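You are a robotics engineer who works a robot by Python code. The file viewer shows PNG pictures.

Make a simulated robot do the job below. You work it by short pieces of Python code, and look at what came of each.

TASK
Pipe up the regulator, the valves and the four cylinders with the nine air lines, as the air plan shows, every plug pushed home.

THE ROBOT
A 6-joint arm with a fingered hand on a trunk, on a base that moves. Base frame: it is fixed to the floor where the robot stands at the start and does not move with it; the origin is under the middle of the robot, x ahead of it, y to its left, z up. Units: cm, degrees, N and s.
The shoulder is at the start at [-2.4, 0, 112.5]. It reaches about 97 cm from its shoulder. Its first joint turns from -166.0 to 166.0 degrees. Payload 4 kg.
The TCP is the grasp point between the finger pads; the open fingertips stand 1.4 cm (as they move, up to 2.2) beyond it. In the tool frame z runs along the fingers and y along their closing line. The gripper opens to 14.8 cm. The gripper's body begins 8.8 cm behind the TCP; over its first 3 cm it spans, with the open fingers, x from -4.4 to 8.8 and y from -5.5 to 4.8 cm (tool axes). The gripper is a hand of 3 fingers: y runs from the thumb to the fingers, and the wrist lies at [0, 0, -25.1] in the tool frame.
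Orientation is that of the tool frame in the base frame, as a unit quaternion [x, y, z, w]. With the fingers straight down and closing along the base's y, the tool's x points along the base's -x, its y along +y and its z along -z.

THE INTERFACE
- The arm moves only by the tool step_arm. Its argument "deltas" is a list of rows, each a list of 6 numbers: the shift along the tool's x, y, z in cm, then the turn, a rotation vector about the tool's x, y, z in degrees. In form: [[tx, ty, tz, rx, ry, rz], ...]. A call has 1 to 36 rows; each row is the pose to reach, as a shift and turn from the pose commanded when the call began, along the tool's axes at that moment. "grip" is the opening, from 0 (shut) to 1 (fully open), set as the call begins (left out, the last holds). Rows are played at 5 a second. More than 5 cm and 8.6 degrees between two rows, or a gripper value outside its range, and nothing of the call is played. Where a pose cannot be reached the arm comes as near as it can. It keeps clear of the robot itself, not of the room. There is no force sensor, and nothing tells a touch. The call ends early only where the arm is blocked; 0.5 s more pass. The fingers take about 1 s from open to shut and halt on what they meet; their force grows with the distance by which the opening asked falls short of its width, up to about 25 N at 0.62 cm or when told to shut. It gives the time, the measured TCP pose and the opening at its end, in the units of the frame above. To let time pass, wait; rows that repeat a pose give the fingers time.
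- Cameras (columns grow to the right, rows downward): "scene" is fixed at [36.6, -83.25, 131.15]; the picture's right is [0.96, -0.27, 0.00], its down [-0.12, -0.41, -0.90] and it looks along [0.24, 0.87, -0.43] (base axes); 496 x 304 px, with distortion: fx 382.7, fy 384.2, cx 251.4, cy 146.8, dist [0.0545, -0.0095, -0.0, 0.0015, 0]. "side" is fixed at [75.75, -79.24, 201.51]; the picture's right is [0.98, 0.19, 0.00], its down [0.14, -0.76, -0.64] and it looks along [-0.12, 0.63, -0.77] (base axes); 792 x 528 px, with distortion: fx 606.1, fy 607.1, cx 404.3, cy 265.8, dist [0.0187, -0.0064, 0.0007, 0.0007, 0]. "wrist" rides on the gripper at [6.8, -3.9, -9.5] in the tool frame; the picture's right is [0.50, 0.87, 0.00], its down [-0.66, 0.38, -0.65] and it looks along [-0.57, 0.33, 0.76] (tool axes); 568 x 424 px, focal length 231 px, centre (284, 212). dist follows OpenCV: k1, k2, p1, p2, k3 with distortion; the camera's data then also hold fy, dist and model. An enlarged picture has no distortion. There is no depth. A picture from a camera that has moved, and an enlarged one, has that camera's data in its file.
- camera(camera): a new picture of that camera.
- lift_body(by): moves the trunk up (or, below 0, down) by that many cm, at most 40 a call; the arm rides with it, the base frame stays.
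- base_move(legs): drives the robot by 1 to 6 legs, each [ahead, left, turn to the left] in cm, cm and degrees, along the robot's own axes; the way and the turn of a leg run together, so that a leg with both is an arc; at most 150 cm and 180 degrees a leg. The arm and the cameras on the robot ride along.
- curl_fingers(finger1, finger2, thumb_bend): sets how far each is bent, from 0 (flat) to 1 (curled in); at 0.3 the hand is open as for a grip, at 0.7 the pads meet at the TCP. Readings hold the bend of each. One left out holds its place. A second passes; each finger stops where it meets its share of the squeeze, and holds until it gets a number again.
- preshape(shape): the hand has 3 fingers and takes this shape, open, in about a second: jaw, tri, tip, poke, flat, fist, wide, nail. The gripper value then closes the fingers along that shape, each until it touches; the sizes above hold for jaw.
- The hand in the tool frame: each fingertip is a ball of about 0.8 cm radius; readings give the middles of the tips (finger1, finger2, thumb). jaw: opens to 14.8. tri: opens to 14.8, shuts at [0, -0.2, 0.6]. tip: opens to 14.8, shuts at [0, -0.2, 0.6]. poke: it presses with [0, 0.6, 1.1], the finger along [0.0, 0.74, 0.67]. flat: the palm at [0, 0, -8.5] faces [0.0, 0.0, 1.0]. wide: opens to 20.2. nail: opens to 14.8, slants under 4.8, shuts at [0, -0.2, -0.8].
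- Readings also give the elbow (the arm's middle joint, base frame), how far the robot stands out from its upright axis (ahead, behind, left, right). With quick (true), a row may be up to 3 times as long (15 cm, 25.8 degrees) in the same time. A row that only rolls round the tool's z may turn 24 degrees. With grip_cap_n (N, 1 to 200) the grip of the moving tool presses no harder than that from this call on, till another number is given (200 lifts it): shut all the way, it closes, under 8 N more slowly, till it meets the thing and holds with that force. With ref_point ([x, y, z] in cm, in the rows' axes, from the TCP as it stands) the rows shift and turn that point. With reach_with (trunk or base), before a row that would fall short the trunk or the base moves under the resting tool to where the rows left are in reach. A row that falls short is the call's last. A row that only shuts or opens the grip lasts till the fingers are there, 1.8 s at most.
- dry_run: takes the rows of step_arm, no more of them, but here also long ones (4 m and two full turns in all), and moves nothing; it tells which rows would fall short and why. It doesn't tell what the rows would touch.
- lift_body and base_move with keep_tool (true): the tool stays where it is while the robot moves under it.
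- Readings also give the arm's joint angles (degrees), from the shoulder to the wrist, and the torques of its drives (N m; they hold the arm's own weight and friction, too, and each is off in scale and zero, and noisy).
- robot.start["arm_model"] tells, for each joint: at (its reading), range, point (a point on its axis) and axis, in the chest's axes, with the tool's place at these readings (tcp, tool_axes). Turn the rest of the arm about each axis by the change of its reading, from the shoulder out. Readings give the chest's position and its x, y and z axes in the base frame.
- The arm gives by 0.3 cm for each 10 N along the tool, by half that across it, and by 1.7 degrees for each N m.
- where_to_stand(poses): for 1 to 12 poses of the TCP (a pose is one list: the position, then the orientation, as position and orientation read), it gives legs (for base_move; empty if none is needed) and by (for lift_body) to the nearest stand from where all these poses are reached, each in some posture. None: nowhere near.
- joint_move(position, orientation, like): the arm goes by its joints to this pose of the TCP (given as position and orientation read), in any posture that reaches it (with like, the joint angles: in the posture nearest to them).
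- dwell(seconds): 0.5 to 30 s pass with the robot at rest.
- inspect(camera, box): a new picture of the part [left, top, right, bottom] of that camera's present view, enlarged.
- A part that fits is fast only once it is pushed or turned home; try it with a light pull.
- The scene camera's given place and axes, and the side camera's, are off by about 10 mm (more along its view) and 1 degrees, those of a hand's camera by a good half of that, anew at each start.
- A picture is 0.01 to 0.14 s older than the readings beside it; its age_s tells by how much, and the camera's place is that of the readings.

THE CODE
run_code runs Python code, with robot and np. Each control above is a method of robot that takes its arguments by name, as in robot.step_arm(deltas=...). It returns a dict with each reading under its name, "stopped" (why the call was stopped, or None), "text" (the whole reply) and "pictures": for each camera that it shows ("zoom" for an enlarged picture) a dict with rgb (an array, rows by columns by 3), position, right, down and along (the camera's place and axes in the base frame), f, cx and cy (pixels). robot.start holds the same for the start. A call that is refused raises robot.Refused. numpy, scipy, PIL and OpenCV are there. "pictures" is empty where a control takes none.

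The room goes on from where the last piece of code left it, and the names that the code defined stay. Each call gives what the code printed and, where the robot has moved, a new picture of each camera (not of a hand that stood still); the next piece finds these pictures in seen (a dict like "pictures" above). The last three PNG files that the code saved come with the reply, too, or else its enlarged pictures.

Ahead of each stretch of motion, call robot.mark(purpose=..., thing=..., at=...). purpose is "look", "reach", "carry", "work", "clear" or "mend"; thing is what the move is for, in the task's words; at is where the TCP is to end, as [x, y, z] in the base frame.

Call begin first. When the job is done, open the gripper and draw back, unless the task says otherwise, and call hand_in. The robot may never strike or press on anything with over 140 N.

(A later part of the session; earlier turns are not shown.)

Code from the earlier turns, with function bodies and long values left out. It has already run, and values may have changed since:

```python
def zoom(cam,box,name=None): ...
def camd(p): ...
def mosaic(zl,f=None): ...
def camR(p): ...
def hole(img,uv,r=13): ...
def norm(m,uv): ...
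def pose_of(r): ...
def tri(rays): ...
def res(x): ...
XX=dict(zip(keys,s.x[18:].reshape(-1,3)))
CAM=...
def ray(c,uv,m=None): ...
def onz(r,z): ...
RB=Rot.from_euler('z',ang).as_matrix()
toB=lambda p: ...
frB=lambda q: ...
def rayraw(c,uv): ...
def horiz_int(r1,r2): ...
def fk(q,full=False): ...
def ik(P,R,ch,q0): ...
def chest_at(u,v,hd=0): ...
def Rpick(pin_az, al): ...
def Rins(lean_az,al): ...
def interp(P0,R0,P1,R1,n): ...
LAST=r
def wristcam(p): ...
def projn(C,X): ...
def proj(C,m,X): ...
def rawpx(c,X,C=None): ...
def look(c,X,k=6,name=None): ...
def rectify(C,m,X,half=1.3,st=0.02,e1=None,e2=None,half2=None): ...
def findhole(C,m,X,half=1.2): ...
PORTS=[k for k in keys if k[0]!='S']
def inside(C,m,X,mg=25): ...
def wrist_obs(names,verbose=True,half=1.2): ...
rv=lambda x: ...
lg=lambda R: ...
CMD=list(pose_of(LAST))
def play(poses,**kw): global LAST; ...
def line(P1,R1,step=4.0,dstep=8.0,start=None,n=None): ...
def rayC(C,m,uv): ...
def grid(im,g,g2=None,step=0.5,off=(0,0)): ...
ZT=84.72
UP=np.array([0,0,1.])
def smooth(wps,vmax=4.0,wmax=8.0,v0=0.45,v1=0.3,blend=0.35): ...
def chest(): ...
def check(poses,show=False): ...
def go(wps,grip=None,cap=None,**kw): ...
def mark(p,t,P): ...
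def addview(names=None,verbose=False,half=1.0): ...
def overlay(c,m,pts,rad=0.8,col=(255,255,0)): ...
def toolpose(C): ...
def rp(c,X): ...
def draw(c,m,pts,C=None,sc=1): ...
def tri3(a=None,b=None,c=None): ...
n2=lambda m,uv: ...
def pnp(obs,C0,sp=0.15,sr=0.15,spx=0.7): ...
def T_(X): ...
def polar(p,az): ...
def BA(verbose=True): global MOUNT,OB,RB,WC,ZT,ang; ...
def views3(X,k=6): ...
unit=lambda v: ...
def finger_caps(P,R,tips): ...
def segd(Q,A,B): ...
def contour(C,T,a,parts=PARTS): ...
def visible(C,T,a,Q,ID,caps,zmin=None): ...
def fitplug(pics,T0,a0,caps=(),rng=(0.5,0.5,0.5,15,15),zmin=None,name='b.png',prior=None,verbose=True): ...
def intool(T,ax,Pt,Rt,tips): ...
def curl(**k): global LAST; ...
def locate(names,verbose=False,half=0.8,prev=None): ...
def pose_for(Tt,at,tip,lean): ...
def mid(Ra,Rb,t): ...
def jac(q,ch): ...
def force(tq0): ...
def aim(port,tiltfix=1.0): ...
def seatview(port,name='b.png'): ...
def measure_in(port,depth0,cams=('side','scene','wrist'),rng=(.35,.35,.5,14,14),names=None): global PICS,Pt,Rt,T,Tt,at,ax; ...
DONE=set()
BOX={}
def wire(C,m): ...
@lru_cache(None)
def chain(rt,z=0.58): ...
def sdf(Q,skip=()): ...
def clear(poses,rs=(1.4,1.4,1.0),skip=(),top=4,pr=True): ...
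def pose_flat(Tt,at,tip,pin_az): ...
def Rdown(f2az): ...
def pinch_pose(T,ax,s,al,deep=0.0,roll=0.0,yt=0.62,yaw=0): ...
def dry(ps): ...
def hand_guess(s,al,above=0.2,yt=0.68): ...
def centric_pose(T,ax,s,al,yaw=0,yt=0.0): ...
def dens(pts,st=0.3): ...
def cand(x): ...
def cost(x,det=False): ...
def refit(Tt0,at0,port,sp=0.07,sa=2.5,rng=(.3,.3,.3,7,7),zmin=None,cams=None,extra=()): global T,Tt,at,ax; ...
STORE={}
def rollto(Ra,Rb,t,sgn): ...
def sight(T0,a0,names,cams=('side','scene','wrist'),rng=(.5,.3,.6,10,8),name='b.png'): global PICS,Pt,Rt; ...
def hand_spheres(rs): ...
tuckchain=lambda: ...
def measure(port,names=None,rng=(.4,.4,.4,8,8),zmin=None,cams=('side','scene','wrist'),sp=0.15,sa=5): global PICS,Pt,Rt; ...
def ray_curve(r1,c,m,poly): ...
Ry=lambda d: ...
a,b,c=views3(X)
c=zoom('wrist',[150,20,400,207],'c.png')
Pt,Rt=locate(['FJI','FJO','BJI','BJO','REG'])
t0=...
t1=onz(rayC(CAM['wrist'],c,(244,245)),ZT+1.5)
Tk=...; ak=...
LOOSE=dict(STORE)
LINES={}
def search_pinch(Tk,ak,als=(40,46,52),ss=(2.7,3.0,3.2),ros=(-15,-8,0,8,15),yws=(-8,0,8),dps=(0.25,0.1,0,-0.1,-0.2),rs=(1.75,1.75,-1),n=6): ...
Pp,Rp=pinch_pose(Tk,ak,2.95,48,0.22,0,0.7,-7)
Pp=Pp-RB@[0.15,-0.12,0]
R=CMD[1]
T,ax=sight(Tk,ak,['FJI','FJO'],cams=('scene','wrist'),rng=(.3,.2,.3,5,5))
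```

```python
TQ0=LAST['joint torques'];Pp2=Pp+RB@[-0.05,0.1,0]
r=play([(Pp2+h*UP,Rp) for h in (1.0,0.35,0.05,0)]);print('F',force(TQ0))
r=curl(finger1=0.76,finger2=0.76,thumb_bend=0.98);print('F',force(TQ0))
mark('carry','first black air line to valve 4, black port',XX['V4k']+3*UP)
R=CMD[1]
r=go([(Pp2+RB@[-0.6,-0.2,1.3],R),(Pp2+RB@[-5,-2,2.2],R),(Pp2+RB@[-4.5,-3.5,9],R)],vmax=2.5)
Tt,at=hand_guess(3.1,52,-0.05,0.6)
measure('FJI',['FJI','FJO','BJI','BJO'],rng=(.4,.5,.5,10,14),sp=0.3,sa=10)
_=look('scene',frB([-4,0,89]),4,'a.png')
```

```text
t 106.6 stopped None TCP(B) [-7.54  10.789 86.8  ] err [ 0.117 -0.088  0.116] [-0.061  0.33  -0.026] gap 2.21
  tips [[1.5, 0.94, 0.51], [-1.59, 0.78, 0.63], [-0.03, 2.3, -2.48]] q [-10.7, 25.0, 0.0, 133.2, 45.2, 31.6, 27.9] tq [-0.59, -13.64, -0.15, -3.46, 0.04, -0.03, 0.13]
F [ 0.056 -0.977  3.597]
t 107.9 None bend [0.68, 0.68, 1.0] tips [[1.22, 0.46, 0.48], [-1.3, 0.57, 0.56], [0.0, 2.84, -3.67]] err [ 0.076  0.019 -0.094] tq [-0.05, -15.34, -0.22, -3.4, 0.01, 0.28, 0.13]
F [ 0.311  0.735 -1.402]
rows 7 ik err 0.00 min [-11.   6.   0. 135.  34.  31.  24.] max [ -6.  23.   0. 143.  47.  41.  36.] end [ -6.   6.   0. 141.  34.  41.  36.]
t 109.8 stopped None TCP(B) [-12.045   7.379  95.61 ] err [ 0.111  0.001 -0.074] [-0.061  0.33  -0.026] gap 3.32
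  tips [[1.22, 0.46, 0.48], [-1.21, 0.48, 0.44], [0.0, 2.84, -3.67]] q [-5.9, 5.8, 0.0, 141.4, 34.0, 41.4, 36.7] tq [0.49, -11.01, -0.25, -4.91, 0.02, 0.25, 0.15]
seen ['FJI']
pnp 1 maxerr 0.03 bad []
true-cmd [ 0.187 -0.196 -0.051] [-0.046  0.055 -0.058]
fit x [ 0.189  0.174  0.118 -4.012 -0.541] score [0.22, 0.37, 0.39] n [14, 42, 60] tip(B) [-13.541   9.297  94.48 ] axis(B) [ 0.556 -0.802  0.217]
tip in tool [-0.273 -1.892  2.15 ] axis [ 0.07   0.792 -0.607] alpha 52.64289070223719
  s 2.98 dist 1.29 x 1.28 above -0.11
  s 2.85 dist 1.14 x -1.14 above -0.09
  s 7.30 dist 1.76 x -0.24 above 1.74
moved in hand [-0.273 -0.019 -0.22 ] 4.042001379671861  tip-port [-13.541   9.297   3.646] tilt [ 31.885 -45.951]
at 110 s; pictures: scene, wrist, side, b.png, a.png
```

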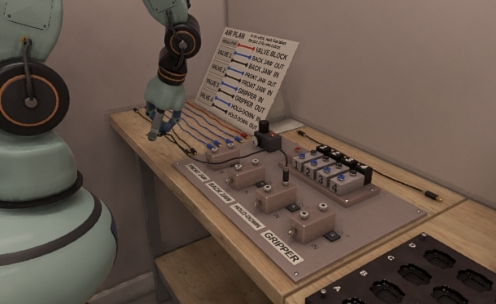

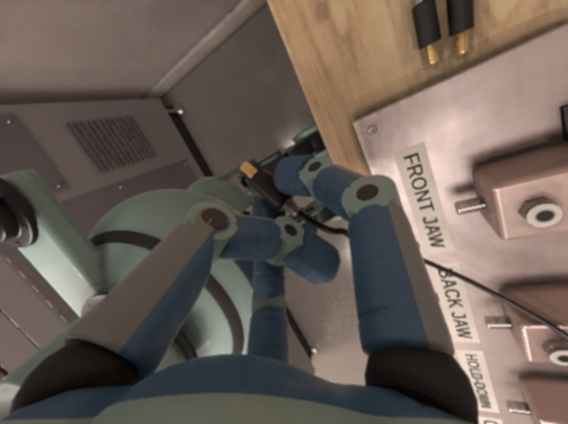

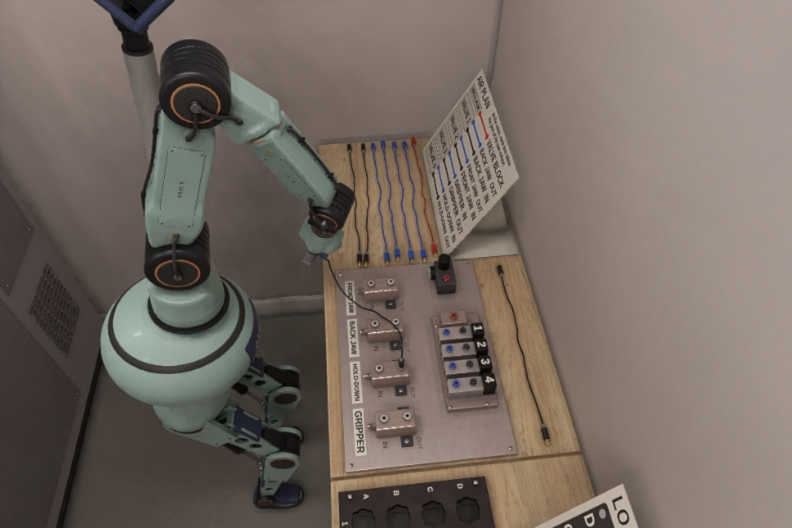

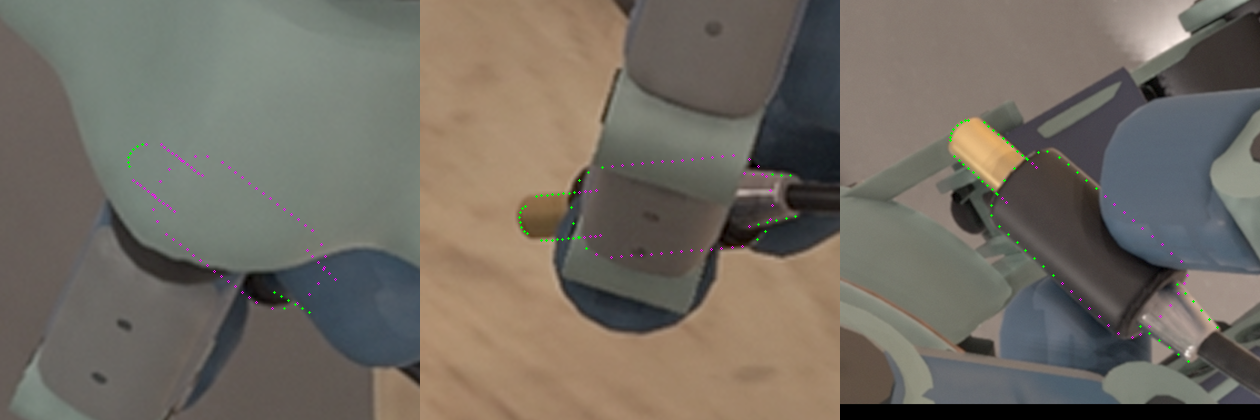

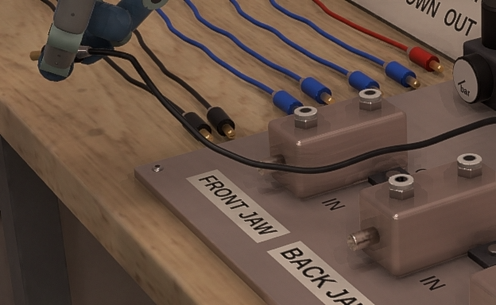

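```python
tuckchain=lambda:chain(-2.8,-3.6)
Ph,Rh=pose_for(Tt,at,XX['V4k']+0.9*UP,72);R=CMD[1];Ph=Ph-RB@[0.09,-0.25,0.15]
wp=[(frB([-6,5,101]),mid(R,Rh,0.35)),(frB([8,-4,102]),mid(R,Rh,0.7)),(frB([17,-17,100]),mid(R,Rh,0.93)),(Ph+2.2*UP,Rh),(Ph,Rh)]
clear(smooth(wp)+[(Ph-2.2*UP,Rh)],(1.4,1.4,-1),skip=('table',))
r=go(wp,vmax=3.5,wmax=7)
measure('V4k')
```

```text
clear: thm-sol3 0.62 @18 | f2dT-portV4k 0.81 @18 | f1dT-sol4 0.83 @18 | thp-sol2 1.06 @18
rows 20 ik err 0.00 min [-19.   1.   0.  73. -52.  41.  44.] max [  3.  50.   0. 140.  30.  79. 136.] end [  3.  50.   0.  73. -52.  76. 136.]
t 114.3 stopped None TCP(B) [ 19.176 -26.983  94.42 ] err [ 0.096 -0.122 -0.087] [-0.221  0.105 -0.136] gap 3.35
  tips [[1.22, 0.46, 0.48], [-1.29, 0.46, 0.38], [0.0, 2.84, -3.67]] q [3.0, 50.1, 0.0, 73.0, -51.9, 76.2, 136.1] tq [0.56, -24.11, -0.12, -7.28, -0.72, 0.35, 0.14]
seen ['V4k', 'V4b', 'V3k', 'V2k']
pnp 4 maxerr 0.35 bad []
true-cmd [ 0.065 -0.206  0.087] [-0.233  0.024 -0.045]
fit x [-0.042  0.034 -0.035  0.388 -0.765] score [0.48, 0.57, 0.42] n [37, 59, 60] tip(B) [ 18.923 -27.618  91.74 ] axis(B) [-0.013  0.011  1.   ]
tip in tool [-0.211 -1.906  2.196] axis [ 0.055  0.792 -0.609] alpha 52.51561788961004
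  s 3.00 dist 1.27 x 1.27 above -0.08
  s 2.92 dist 1.24 x -1.24 above -0.00
  s 7.34 dist 1.77 x -0.19 above 1.76
moved in hand [ 0.062 -0.014  0.047] 0.8579664487099224  tip-port [ 0.024 -0.017  0.805] tilt [-0.741  0.621]
at 114 s; pictures: scene, wrist, side, b.png
```

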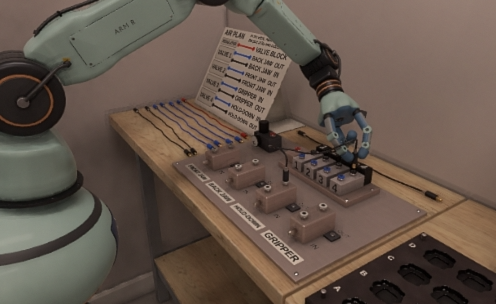

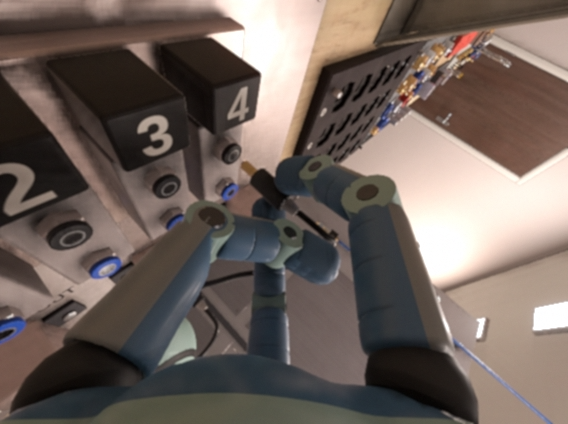

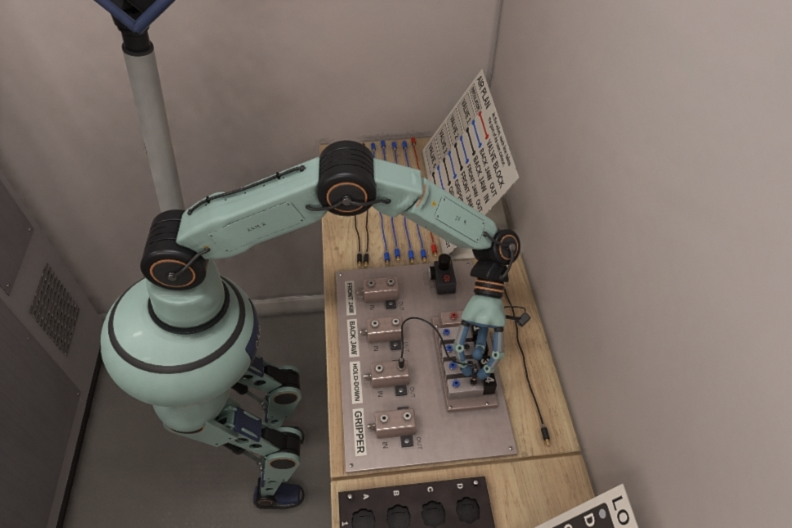

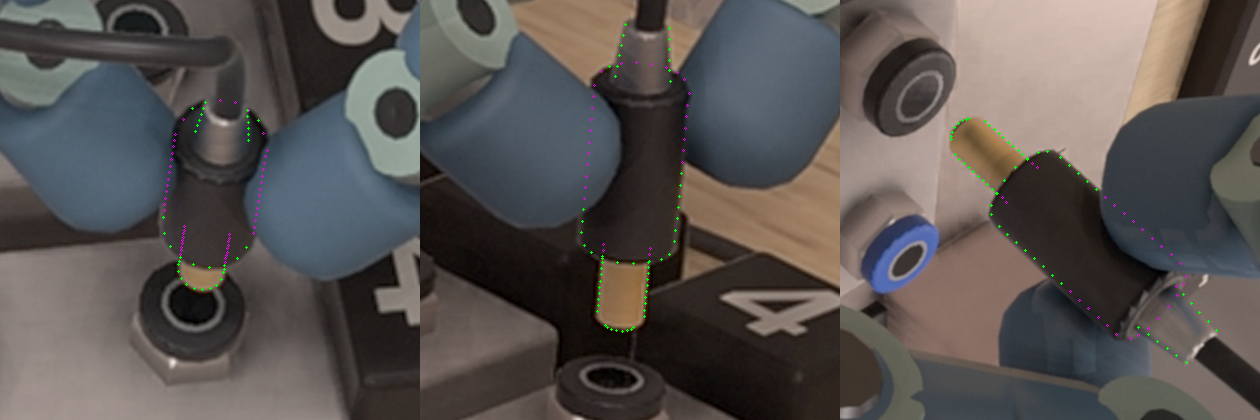

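```python
mark('work','push the black plug home in valve 4',CMD[0]-2.3*UP)
P0i,R0i=aim('V4k',1.0);TQ0=LAST['joint torques']
r=play([(P0i+UP*h,R0i) for h in (0.45,0.1,-0.25,-0.6,-0.9,-1.15)]);print(force(TQ0))
def measure_in(port,depth0,cams=('side','scene','wrist'),rng=(.2,.2,.5,8,8),names=None):
    global Tt,at,Pt,Rt,T,ax,PICS
    names=names or [k for k in sorted(PORTS,key=lambda k:np.linalg.norm(XX[k]-XX[port])) if k!=port and k not in DONE][:8]
    Pt,Rt=locate(names);X=XX[port]+0.8*UP
    PICS={c:(look(c,X) if c!='wrist' else look(c,X,4)) for c in cams}
    caps=finger_caps(Pt,Rt,LAST['fingertips']);caps=[(A,B,r-0.12) for A,B,r in caps]
    def prior(T,a):
        q=T+a*((XX[port][2]-0.15-T[2])/a[2]);return (np.linalg.norm((q-XX[port])[:2])/0.06)**2
    T,ax=fitplug([(CAM[c],PICS[c]) for c in cams],XX[port]-depth0*UP,UP,caps,rng=rng,zmin=XX[port][2]+.08,prior=prior)
    Tt,at=intool(T,ax,Pt,Rt,LAST['fingertips']);print('tip-port',(T-XX[port])@RB,'tilt',np.degrees(ax@RB)[:2])
measure_in('V4k',0.7)
```

```text
t 115.9 stopped None TCP(B) [ 19.082 -26.776  92.82 ] err [-0.009  0.097  0.262] [ 0.148 -0.111 -0.005] gap 3.26
  tips [[1.18, 0.69, 0.51], [-1.21, 0.59, 0.53], [0.0, 2.84, -3.67]] q [3.1, 51.9, 0.0, 72.2, -51.4, 75.4, 136.0] tq [0.76, -20.51, -0.27, -5.11, 0.28, -0.59, 0.15]
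[0.291 0.62  7.519]
seen ['V4b', 'V1b']
pnp 2 maxerr 0.17 bad []
true-cmd [ 0.121 -0.044  0.324] [ 0.046 -0.218 -0.002]
fit x [-0.01  -0.038  0.037  1.804  0.918] score [0.39, 0.37, 0.39] n [25, 40, 42] tip(B) [ 18.841 -27.649  90.273] axis(B) [0.016 0.031 0.999]
tip in tool [-0.232 -1.551  2.241] axis [ 0.061  0.766 -0.64 ] alpha 50.1718823095337
  s 2.91 dist 1.24 x 1.23 above -0.11
  s 2.68 dist 1.14 x -1.14 above -0.06
  s 7.16 dist 1.73 x -0.20 above 1.71
tip-port [-0.058 -0.048 -0.662] tilt [0.917 1.803]
at 116 s; pictures: scene, wrist, side, b.png
```

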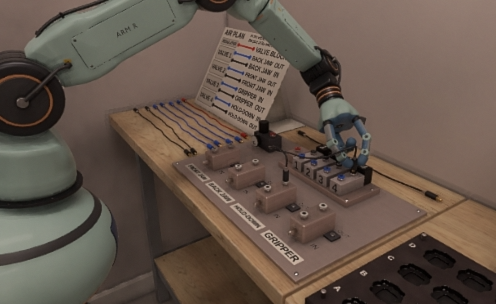

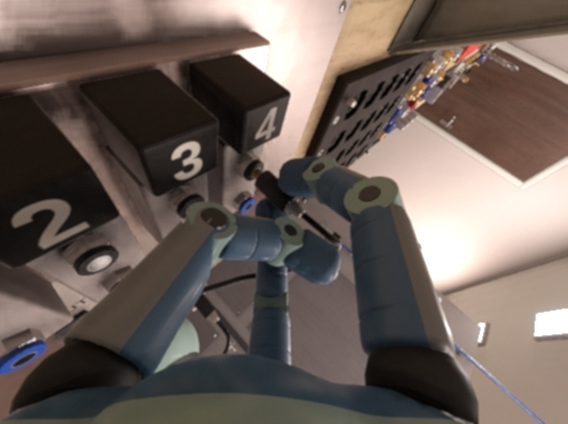

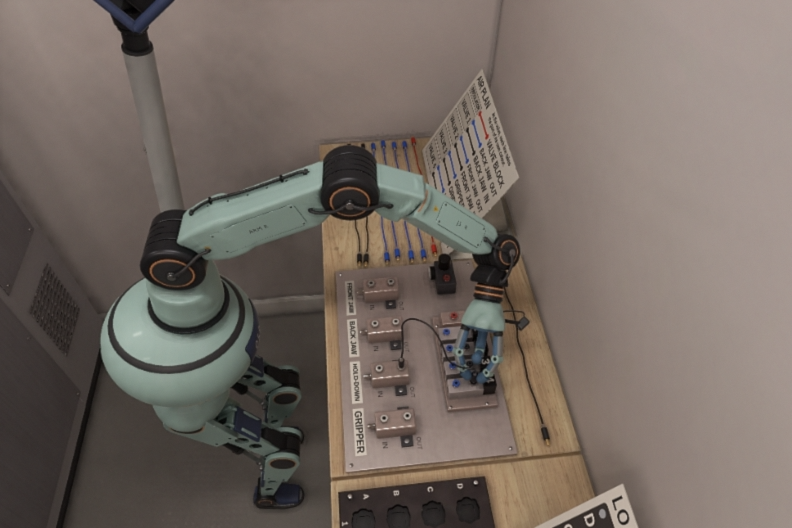

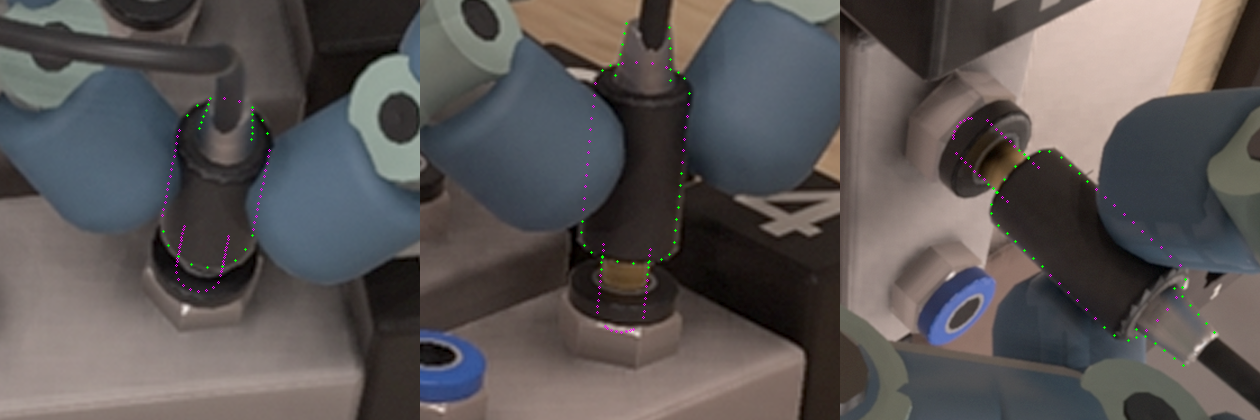

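```python
import inspect as _insp
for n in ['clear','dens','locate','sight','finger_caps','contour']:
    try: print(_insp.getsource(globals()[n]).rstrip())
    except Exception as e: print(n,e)
print('BOX',BOX);print('LOOSE',LOOSE);print('LINES',{k:len(v) for k,v in LINES.items()} if isinstance(LINES,dict) else LINES);print('STORE',STORE)
print({k:toB(v).round(2).tolist() for k,v in XX.items()})
print({k:(v if k!='text' else '') for k,v in LAST.items() if k not in('pictures',)})
```

```text
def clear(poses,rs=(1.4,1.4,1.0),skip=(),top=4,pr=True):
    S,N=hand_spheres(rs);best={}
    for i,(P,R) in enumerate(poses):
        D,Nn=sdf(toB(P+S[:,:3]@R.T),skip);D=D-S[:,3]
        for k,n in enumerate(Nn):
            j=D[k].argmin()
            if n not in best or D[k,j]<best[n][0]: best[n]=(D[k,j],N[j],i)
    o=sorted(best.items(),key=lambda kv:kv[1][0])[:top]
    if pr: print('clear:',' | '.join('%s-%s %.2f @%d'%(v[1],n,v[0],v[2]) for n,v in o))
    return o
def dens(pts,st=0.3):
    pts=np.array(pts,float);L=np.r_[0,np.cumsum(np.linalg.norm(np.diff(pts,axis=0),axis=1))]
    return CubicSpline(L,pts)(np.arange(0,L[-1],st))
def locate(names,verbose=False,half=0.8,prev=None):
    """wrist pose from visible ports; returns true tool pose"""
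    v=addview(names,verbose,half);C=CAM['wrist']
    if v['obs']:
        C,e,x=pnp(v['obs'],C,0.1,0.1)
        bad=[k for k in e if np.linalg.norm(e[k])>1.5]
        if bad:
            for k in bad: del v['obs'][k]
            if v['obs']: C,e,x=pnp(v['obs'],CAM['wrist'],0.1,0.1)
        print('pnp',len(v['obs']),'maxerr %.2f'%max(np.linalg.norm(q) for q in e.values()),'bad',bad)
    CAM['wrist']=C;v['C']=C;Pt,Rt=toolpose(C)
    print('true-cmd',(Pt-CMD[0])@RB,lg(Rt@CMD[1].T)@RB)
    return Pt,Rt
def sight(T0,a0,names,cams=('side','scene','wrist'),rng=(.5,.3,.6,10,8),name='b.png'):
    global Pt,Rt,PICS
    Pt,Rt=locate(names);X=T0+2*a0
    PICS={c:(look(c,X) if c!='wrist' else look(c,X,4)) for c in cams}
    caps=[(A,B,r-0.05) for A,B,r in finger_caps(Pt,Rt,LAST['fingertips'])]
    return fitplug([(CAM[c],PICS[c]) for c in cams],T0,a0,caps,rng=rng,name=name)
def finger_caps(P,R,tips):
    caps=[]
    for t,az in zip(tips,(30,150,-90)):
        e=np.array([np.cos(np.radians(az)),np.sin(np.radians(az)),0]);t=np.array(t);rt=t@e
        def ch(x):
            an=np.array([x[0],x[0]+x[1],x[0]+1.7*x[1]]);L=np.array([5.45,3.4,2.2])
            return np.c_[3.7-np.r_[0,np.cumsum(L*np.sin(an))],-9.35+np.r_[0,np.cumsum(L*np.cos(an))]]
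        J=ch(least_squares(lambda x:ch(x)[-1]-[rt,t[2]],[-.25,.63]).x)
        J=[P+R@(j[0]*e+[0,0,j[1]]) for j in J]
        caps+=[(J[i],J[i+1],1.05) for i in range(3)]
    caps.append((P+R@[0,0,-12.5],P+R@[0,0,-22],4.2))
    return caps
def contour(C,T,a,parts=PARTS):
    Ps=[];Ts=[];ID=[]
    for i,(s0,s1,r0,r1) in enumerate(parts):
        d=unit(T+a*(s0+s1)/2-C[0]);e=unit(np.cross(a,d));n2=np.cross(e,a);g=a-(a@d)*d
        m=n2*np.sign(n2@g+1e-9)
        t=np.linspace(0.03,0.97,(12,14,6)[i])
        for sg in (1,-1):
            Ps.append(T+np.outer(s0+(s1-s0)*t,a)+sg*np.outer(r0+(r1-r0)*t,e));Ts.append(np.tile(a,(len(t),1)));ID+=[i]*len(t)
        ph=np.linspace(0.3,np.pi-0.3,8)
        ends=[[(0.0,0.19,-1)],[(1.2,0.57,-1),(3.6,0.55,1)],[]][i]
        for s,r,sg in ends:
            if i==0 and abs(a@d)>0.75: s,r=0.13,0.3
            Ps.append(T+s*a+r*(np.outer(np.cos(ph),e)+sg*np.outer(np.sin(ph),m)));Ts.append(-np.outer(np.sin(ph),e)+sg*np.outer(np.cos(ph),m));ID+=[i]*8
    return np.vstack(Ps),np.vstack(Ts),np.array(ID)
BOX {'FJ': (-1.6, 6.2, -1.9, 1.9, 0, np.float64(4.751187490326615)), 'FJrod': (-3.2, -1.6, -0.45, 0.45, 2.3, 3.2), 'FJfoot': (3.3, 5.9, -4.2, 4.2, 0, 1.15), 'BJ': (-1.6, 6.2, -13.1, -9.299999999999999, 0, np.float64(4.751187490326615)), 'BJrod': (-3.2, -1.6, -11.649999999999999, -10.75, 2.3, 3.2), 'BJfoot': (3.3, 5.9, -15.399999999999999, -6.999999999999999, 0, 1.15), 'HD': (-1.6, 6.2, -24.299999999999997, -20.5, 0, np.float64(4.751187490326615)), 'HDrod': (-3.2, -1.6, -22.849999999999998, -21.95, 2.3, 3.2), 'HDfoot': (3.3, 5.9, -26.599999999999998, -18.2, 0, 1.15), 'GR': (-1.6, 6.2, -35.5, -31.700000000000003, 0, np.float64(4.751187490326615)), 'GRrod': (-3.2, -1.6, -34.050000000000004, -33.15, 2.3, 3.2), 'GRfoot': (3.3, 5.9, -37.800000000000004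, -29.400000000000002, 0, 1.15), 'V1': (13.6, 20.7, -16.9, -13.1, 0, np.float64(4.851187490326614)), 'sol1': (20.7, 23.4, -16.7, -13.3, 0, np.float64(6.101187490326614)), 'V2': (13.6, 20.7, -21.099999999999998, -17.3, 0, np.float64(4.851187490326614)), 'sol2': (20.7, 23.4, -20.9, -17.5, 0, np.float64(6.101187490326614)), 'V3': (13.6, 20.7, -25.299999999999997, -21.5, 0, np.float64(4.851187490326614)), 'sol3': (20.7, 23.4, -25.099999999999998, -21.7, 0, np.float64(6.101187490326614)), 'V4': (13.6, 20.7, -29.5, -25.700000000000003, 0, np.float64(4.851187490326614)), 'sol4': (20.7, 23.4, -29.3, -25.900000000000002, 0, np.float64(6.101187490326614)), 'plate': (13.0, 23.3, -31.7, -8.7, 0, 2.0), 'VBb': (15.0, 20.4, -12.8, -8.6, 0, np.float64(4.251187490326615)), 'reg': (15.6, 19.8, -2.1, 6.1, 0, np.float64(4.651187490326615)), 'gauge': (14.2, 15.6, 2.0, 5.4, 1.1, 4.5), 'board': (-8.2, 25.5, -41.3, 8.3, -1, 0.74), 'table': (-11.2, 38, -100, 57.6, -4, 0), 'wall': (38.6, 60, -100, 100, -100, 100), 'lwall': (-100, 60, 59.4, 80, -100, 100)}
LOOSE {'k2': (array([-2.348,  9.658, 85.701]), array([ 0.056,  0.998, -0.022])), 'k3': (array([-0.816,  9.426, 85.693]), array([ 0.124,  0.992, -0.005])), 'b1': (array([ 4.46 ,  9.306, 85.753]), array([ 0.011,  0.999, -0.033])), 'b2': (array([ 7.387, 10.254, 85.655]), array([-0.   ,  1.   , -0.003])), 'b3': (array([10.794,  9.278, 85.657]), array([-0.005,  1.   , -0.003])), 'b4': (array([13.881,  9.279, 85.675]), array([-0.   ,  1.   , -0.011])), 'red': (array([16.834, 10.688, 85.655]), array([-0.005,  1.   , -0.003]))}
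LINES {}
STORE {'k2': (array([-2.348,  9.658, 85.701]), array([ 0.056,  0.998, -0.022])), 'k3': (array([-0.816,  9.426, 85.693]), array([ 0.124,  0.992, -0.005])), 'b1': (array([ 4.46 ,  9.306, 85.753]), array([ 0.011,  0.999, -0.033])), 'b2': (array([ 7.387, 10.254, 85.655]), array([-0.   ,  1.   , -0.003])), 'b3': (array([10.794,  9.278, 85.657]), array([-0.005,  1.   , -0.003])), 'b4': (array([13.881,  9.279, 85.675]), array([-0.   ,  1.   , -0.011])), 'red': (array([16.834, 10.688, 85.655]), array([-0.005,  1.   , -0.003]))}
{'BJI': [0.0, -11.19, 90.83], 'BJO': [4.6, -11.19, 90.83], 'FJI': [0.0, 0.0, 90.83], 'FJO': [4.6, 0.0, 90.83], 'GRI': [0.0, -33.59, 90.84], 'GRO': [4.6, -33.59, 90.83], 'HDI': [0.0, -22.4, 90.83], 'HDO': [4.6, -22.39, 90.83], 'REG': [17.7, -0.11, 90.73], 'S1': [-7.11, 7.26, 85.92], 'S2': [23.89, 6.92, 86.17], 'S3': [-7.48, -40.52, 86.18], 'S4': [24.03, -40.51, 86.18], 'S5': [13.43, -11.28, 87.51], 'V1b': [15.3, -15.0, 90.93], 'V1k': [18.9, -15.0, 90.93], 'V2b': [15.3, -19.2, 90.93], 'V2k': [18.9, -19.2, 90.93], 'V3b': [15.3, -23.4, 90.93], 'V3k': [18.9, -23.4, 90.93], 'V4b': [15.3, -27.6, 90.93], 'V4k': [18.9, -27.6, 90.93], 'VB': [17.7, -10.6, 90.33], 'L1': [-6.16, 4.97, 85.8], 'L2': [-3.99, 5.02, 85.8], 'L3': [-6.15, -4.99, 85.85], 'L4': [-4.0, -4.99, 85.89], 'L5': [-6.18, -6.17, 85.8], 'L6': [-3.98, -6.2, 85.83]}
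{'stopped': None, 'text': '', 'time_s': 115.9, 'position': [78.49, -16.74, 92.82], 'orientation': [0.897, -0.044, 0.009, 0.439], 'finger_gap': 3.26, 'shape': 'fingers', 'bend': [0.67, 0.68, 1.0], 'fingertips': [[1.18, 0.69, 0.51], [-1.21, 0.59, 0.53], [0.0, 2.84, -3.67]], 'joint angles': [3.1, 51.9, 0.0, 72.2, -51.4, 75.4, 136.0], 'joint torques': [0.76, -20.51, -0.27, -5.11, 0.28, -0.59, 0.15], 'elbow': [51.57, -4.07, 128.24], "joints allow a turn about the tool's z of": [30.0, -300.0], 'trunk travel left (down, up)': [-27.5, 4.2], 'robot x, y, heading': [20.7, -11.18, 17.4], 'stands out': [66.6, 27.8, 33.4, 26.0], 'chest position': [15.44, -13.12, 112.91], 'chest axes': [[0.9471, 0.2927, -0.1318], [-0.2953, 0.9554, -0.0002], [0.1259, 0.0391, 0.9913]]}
at 116 s; pictures: none, as the robot has not moved
```

```python
mark('work','black line plug into V4 black port',P0i-1.85*UP)
play([(P0i+UP*h,R0i) for h in (-1.4,-1.65,-1.85)])
print('F',force(TQ0))
measure_in('V4k',1.1)
```

```text
t 116.8 stopped None TCP(B) [ 19.136 -26.772  92.12 ] err [0.044 0.101 0.262] [ 0.099 -0.257 -0.057] gap 3.21
  tips [[1.08, 0.68, 0.51], [-0.97, 0.64, 0.45], [0.0, 2.84, -3.67]] q [3.1, 52.6, 0.0, 72.1, -51.5, 75.1, 136.4] tq [0.61, -19.56, 0.07, -5.39, 0.31, -0.54, 0.17]
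F [0.443 0.472 7.529]
seen []
true-cmd [ 0.021 -0.11   0.207] [ 0.062 -0.28   0.044]
fit x [-0.013  0.01   0.225  2.013 -0.108] score [0.43, 0.4, 0.34] n [28, 34, 35] tip(B) [ 18.911 -27.656  90.061] axis(B) [-0.002  0.035  0.999]
tip in tool [-0.063 -1.15   1.784] axis [ 0.044  0.768 -0.639] alpha 50.26812014907902
  s 2.27 dist 1.06 x 1.04 above -0.19
  s 2.19 dist 1.01 x -1.00 above -0.12
  s 6.55 dist 1.65 x -0.22 above 1.64
tip-port [ 0.012 -0.055 -0.874] tilt [-0.108  2.011]
at 117 s; pictures: scene, wrist, side, b.png
```

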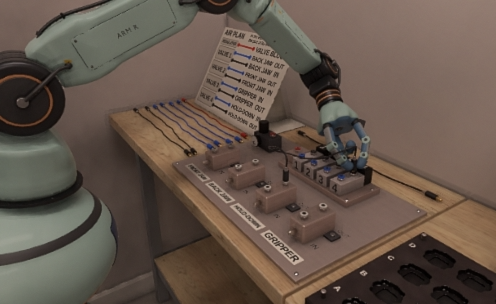

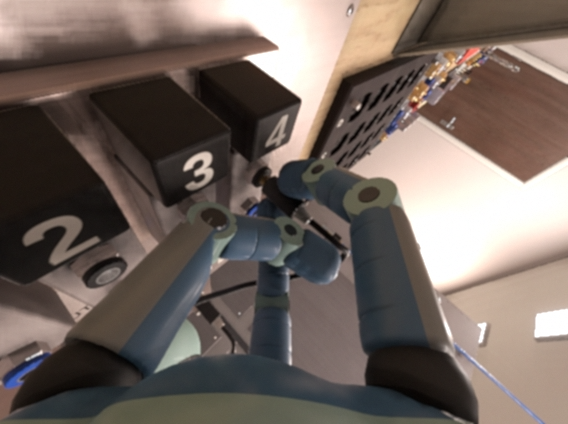

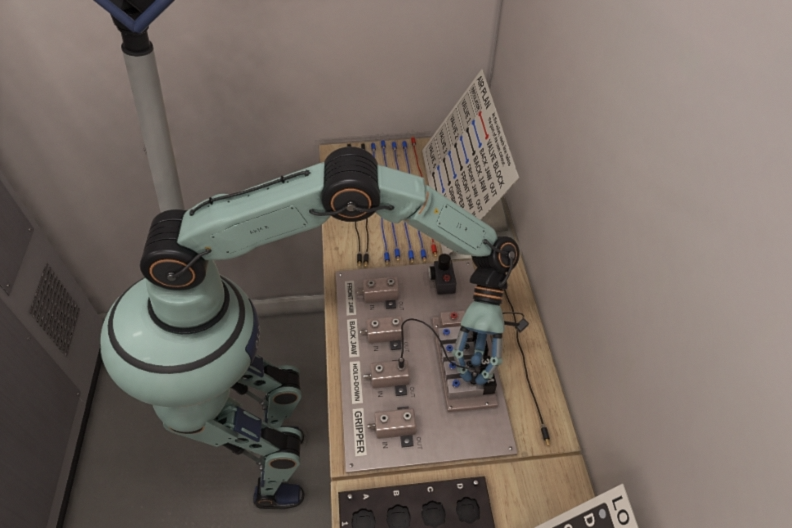

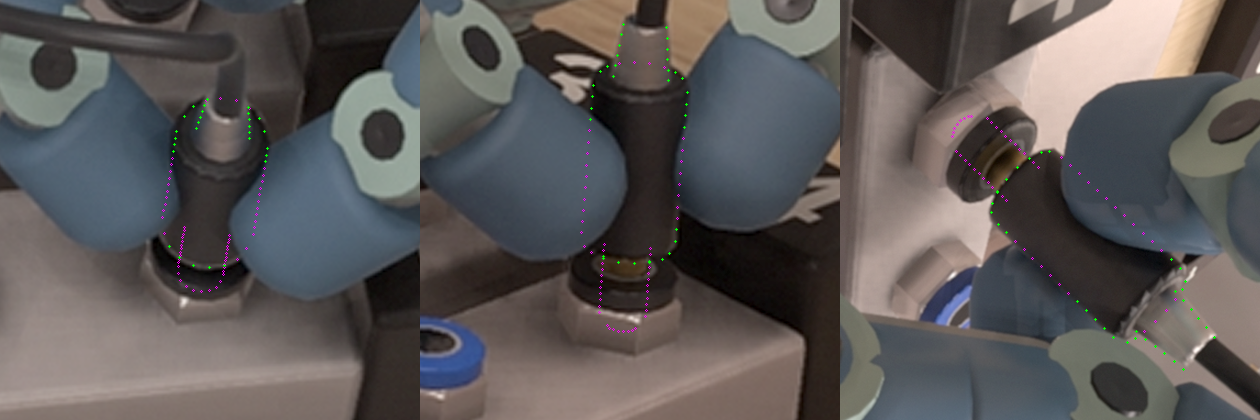

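```python
pp=np.array([0,0.55,0.5])
Pm,Rm=pose_of(LAST)
tgt=np.r_[XX['V4k'][:2],T[2]]+4.5*UP
d=tgt-(Pt+Rt@pp);print(d@RB)
Pn=Pm+d
mark('work','black line plug in V4 black: press it home by its shoulder',Pn)
curl(finger1=0.635,finger2=0.635)
play([(CMD[0]+(Pn-CMD[0])*t,R0i) for t in (0.4,0.8,1.0)])
measure_in('V4k',0.87)
print('F',force(TQ0))
```

```text
[0.057 0.063 2.369]
t 118.0 None bend [0.63, 0.63, 0.99] tips [[1.83, 1.03, 0.57], [-1.84, 1.07, 0.57], [0.0, 2.66, -3.67]] err [-0.096  0.019  0.072] tq [0.54, -24.36, -0.04, -6.92, -0.7, 0.42, 0.11]
t 119.1 stopped None TCP(B) [ 19.06  -26.644  94.53 ] err [-0.133  0.065  0.041] [ 0.258 -0.257  0.051] gap 3.29
  tips [[1.83, 1.03, 0.57], [-1.84, 1.07, 0.57], [0.03, 2.8, -3.42]] q [3.0, 50.2, 0.0, 72.3, -50.9, 76.4, 134.7] tq [0.67, -23.55, -0.09, -7.25, -0.7, 0.45, 0.14]
seen ['V4b', 'V3k', 'V2k', 'V2b', 'V1b']
pnp 5 maxerr 0.52 bad []
true-cmd [ 0.062 -0.081  0.085] [ 0.199 -0.232 -0.041]
fit x [-0.029  0.005  0.069  1.137 -0.946] score [0.41, 0.39, 0.44] n [52, 56, 54] tip(B) [ 18.923 -27.653  90.134] axis(B) [-0.017  0.02   1.   ]
tip in tool [-0.248 -2.921  3.461] axis [ 0.034  0.779 -0.626] alpha 51.25968070671375
  s 4.96 dist 1.92 x 1.91 above -0.22
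  s 4.87 dist 1.77 x -1.76 above -0.24
  s 8.77 dist 1.78 x -0.02 above 1.78
tip-port [ 0.024 -0.053 -0.801] tilt [-0.946  1.136]
F [0.403 0.181 0.068]
at 119 s; pictures: scene, wrist, side, b.png
```

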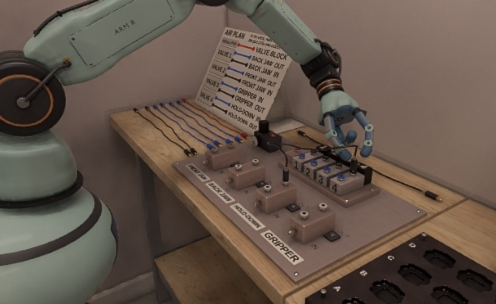

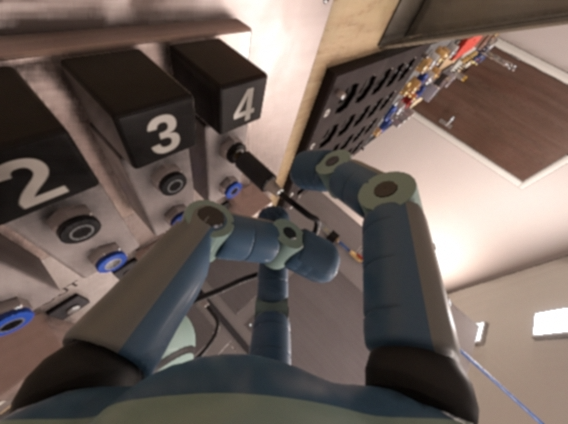

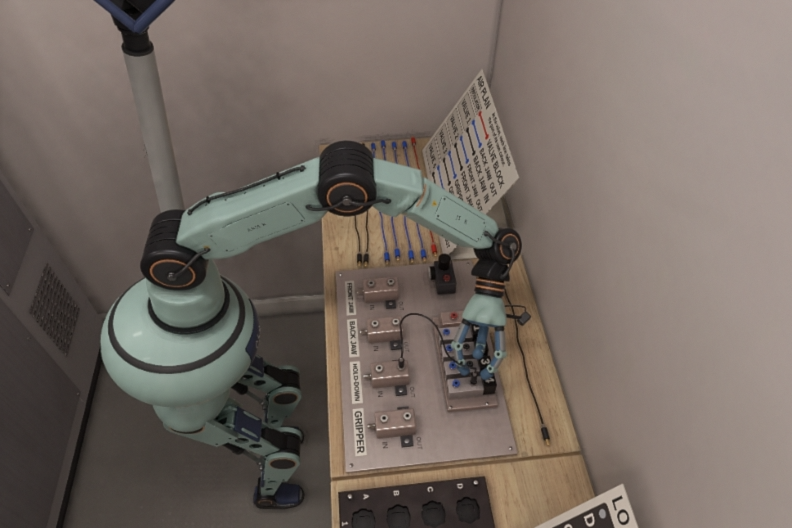

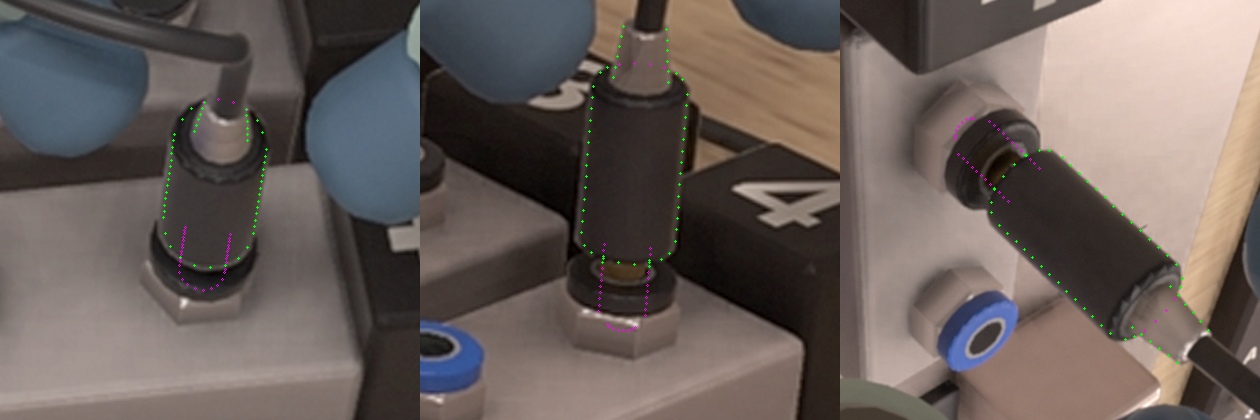

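```python
Pq=CMD[0]-0.25*UP+R0i@np.array([-0.08,0,0])+0.08*(Rt@np.cross([1,0,0],at))
print((Pq-CMD[0])@RB)
play([(Pq,R0i)])
curl(finger1=0.76,finger2=0.76)
print('F',force(TQ0))
play([(Pq+UP*h,R0i) for h in (-0.35,-0.65,-0.9)])
print('F',force(TQ0))
measure_in('V4k',1.15)
```

```text
[-0.103 -0.046 -0.253]
t 119.5 stopped None TCP(B) [ 19.131 -26.718  94.21 ] err [ 0.042  0.036 -0.026] [ 0.279 -0.209 -0.102] gap 3.27
  tips [[1.83, 1.03, 0.57], [-1.84, 1.07, 0.57], [0.03, 2.8, -3.42]] q [3.1, 50.4, 0.0, 72.4, -51.0, 76.2, 135.0] tq [0.54, -24.22, -0.24, -7.11, -0.66, 0.36, 0.16]
t 120.9 None bend [0.71, 0.71, 1.0] tips [[0.8, 0.22, 0.3], [-0.89, 0.36, 0.32], [0.0, 2.65, -3.79]] err [-0.089 -0.017 -0.016] tq [-0.75, -21.88, -0.17, -6.65, 0.11, -0.28, 0.11]
F [-0.405 -2.033  3.726]
t 122.0 stopped None TCP(B) [ 19.163 -26.717  93.82 ] err [0.074 0.037 0.484] [-0.011 -0.27  -0.161] gap 3.32
  tips [[0.91, 0.47, 0.39], [-0.78, 0.51, 0.28], [0.0, 2.65, -3.79]] q [3.0, 51.1, 0.0, 72.0, -51.2, 76.2, 135.3] tq [0.21, -18.39, -0.29, -4.77, 0.78, -1.12, 0.1]
F [-0.319  0.04  10.661]
seen ['V4b', 'V3k', 'V2k', 'V2b', 'V1b']
pnp 5 maxerr 0.89 bad []
true-cmd [ 0.179 -0.096  0.534] [-0.064 -0.306 -0.083]
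fit x [-0.006  0.027 -0.018  6.503  7.377] score [0.35, 0.42, 0.52] n [22, 30, 27] tip(B) [ 18.773 -27.742  89.784] axis(B) [0.127 0.112 0.986]
tip in tool [-0.382 -2.596  3.294] axis [ 0.136  0.681 -0.719] alpha 44.01491253191446
  s 4.35 dist 0.74 x 0.70 above -0.23
  s 4.23 dist 1.00 x -0.97 above -0.18
  s 8.72 dist 1.34 x -0.81 above 1.05
tip-port [-0.125 -0.141 -1.151] tilt [7.271 6.409]
at 122 s; pictures: scene, wrist, side, b.png
```

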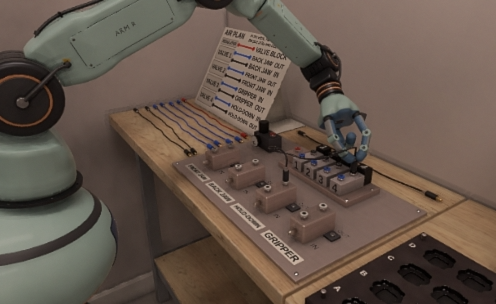

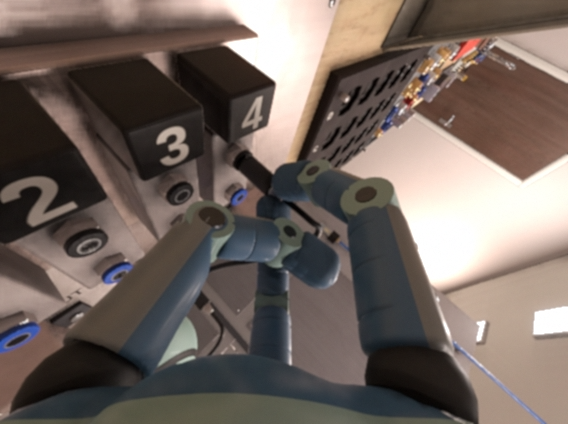

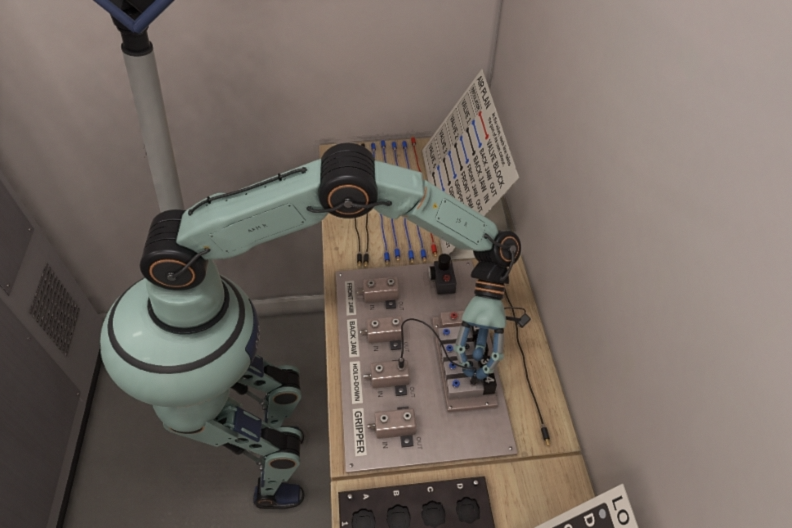

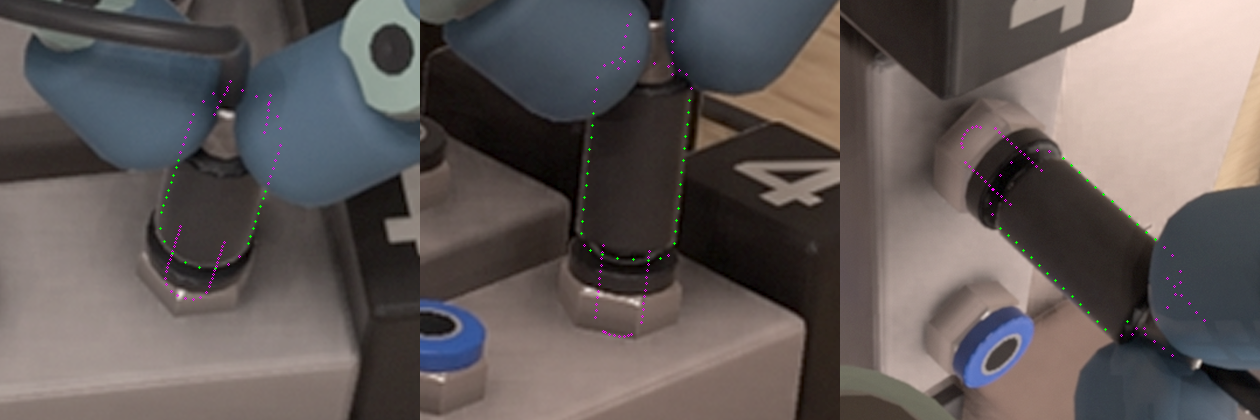

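```python
play([(Pq+UP*h,R0i) for h in (-1.1,-1.25)])
print('F',force(TQ0))
seatview('V4k')
```

```text
t 122.8 stopped None TCP(B) [ 19.042 -26.701  93.61 ] err [-0.047  0.053  0.624] [ 0.003 -0.222 -0.058] gap 3.03
  tips [[0.91, 0.47, 0.39], [-0.76, 0.57, 0.28], [0.03, 2.8, -3.55]] q [3.0, 51.3, 0.0, 72.1, -51.3, 76.0, 135.7] tq [-0.51, -15.81, -0.44, -4.24, 1.3, -1.46, 0.15]
F [-0.158 -0.723 13.516]
at 123 s; pictures: scene, wrist, side, b.png
```

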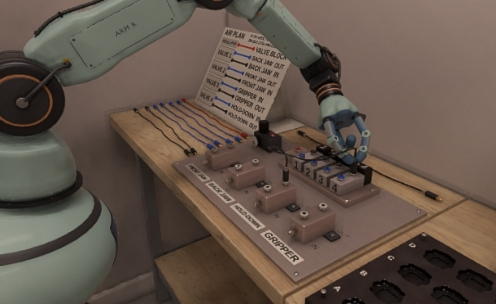

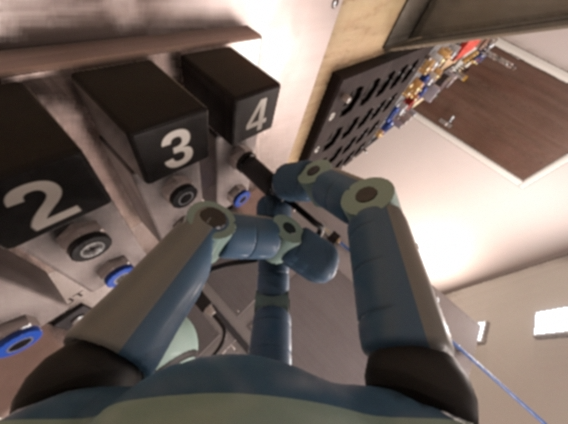

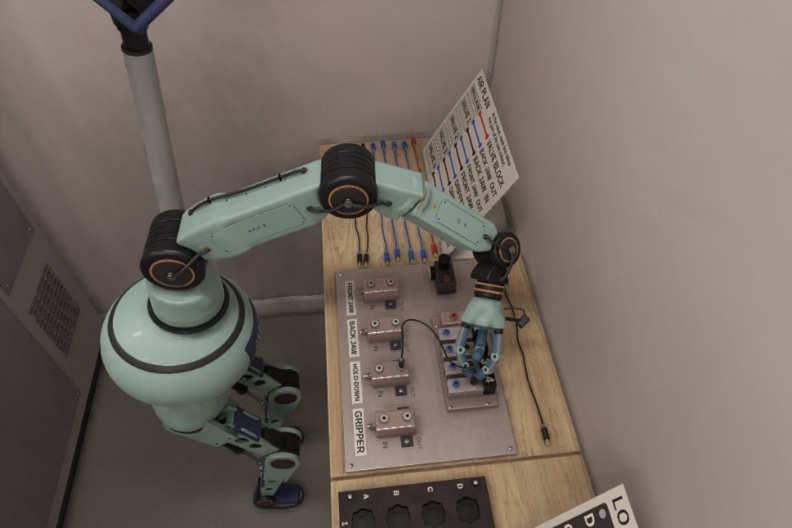

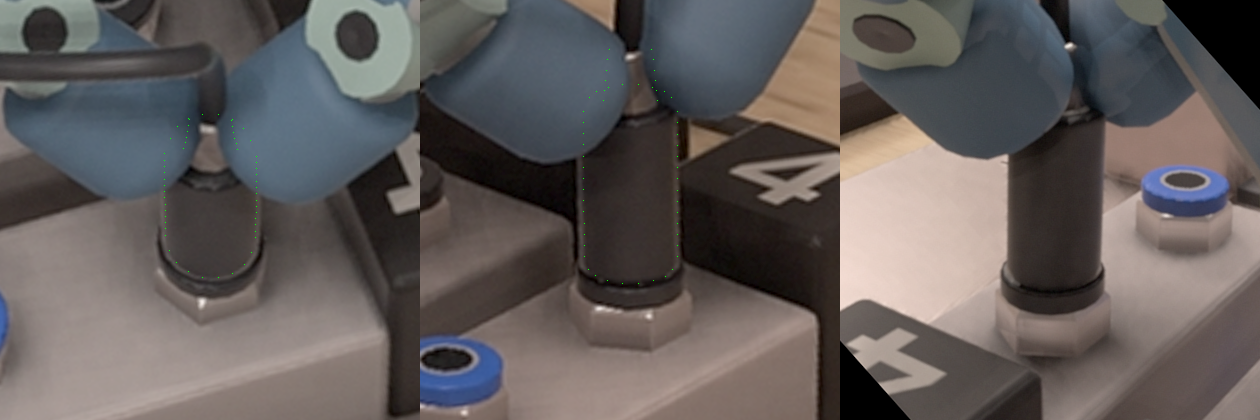

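```python
play([(Pq+UP*h,R0i) for h in (-1.5,)])
print('F',force(TQ0))
play([(Pq+UP*h,R0i) for h in (-1.0,-0.5,-0.3)])
print('F',force(TQ0))
seatview('V4k')
```

```text
t 123.4 stopped None TCP(B) [ 19.009 -26.639  93.4  ] err [-0.08   0.116  0.664] [-0.309 -0.332  0.036] gap 3.03
  tips [[0.89, 0.6, 0.35], [-0.88, 0.66, 0.27], [0.03, 2.8, -3.55]] q [2.9, 51.4, 0.0, 72.1, -51.4, 75.9, 135.8] tq [-0.43, -14.26, 0.0, -3.13, 1.6, -1.71, 0.11]
F [ 0.293 -0.111 16.237]
t 124.1 stopped None TCP(B) [ 19.051 -26.945  94.1  ] err [-0.038 -0.19   0.164] [ 0.099 -0.257 -0.057] gap 3.19
  tips [[0.9, 0.26, 0.32], [-0.85, 0.22, 0.22], [0.03, 2.8, -3.55]] q [3.2, 50.6, 0.0, 72.5, -51.1, 75.9, 135.1] tq [-0.68, -23.89, -0.28, -7.69, -0.31, 0.22, 0.07]
F [-0.257 -2.492  0.007]
at 124 s; pictures: scene, wrist, side, b.png
```

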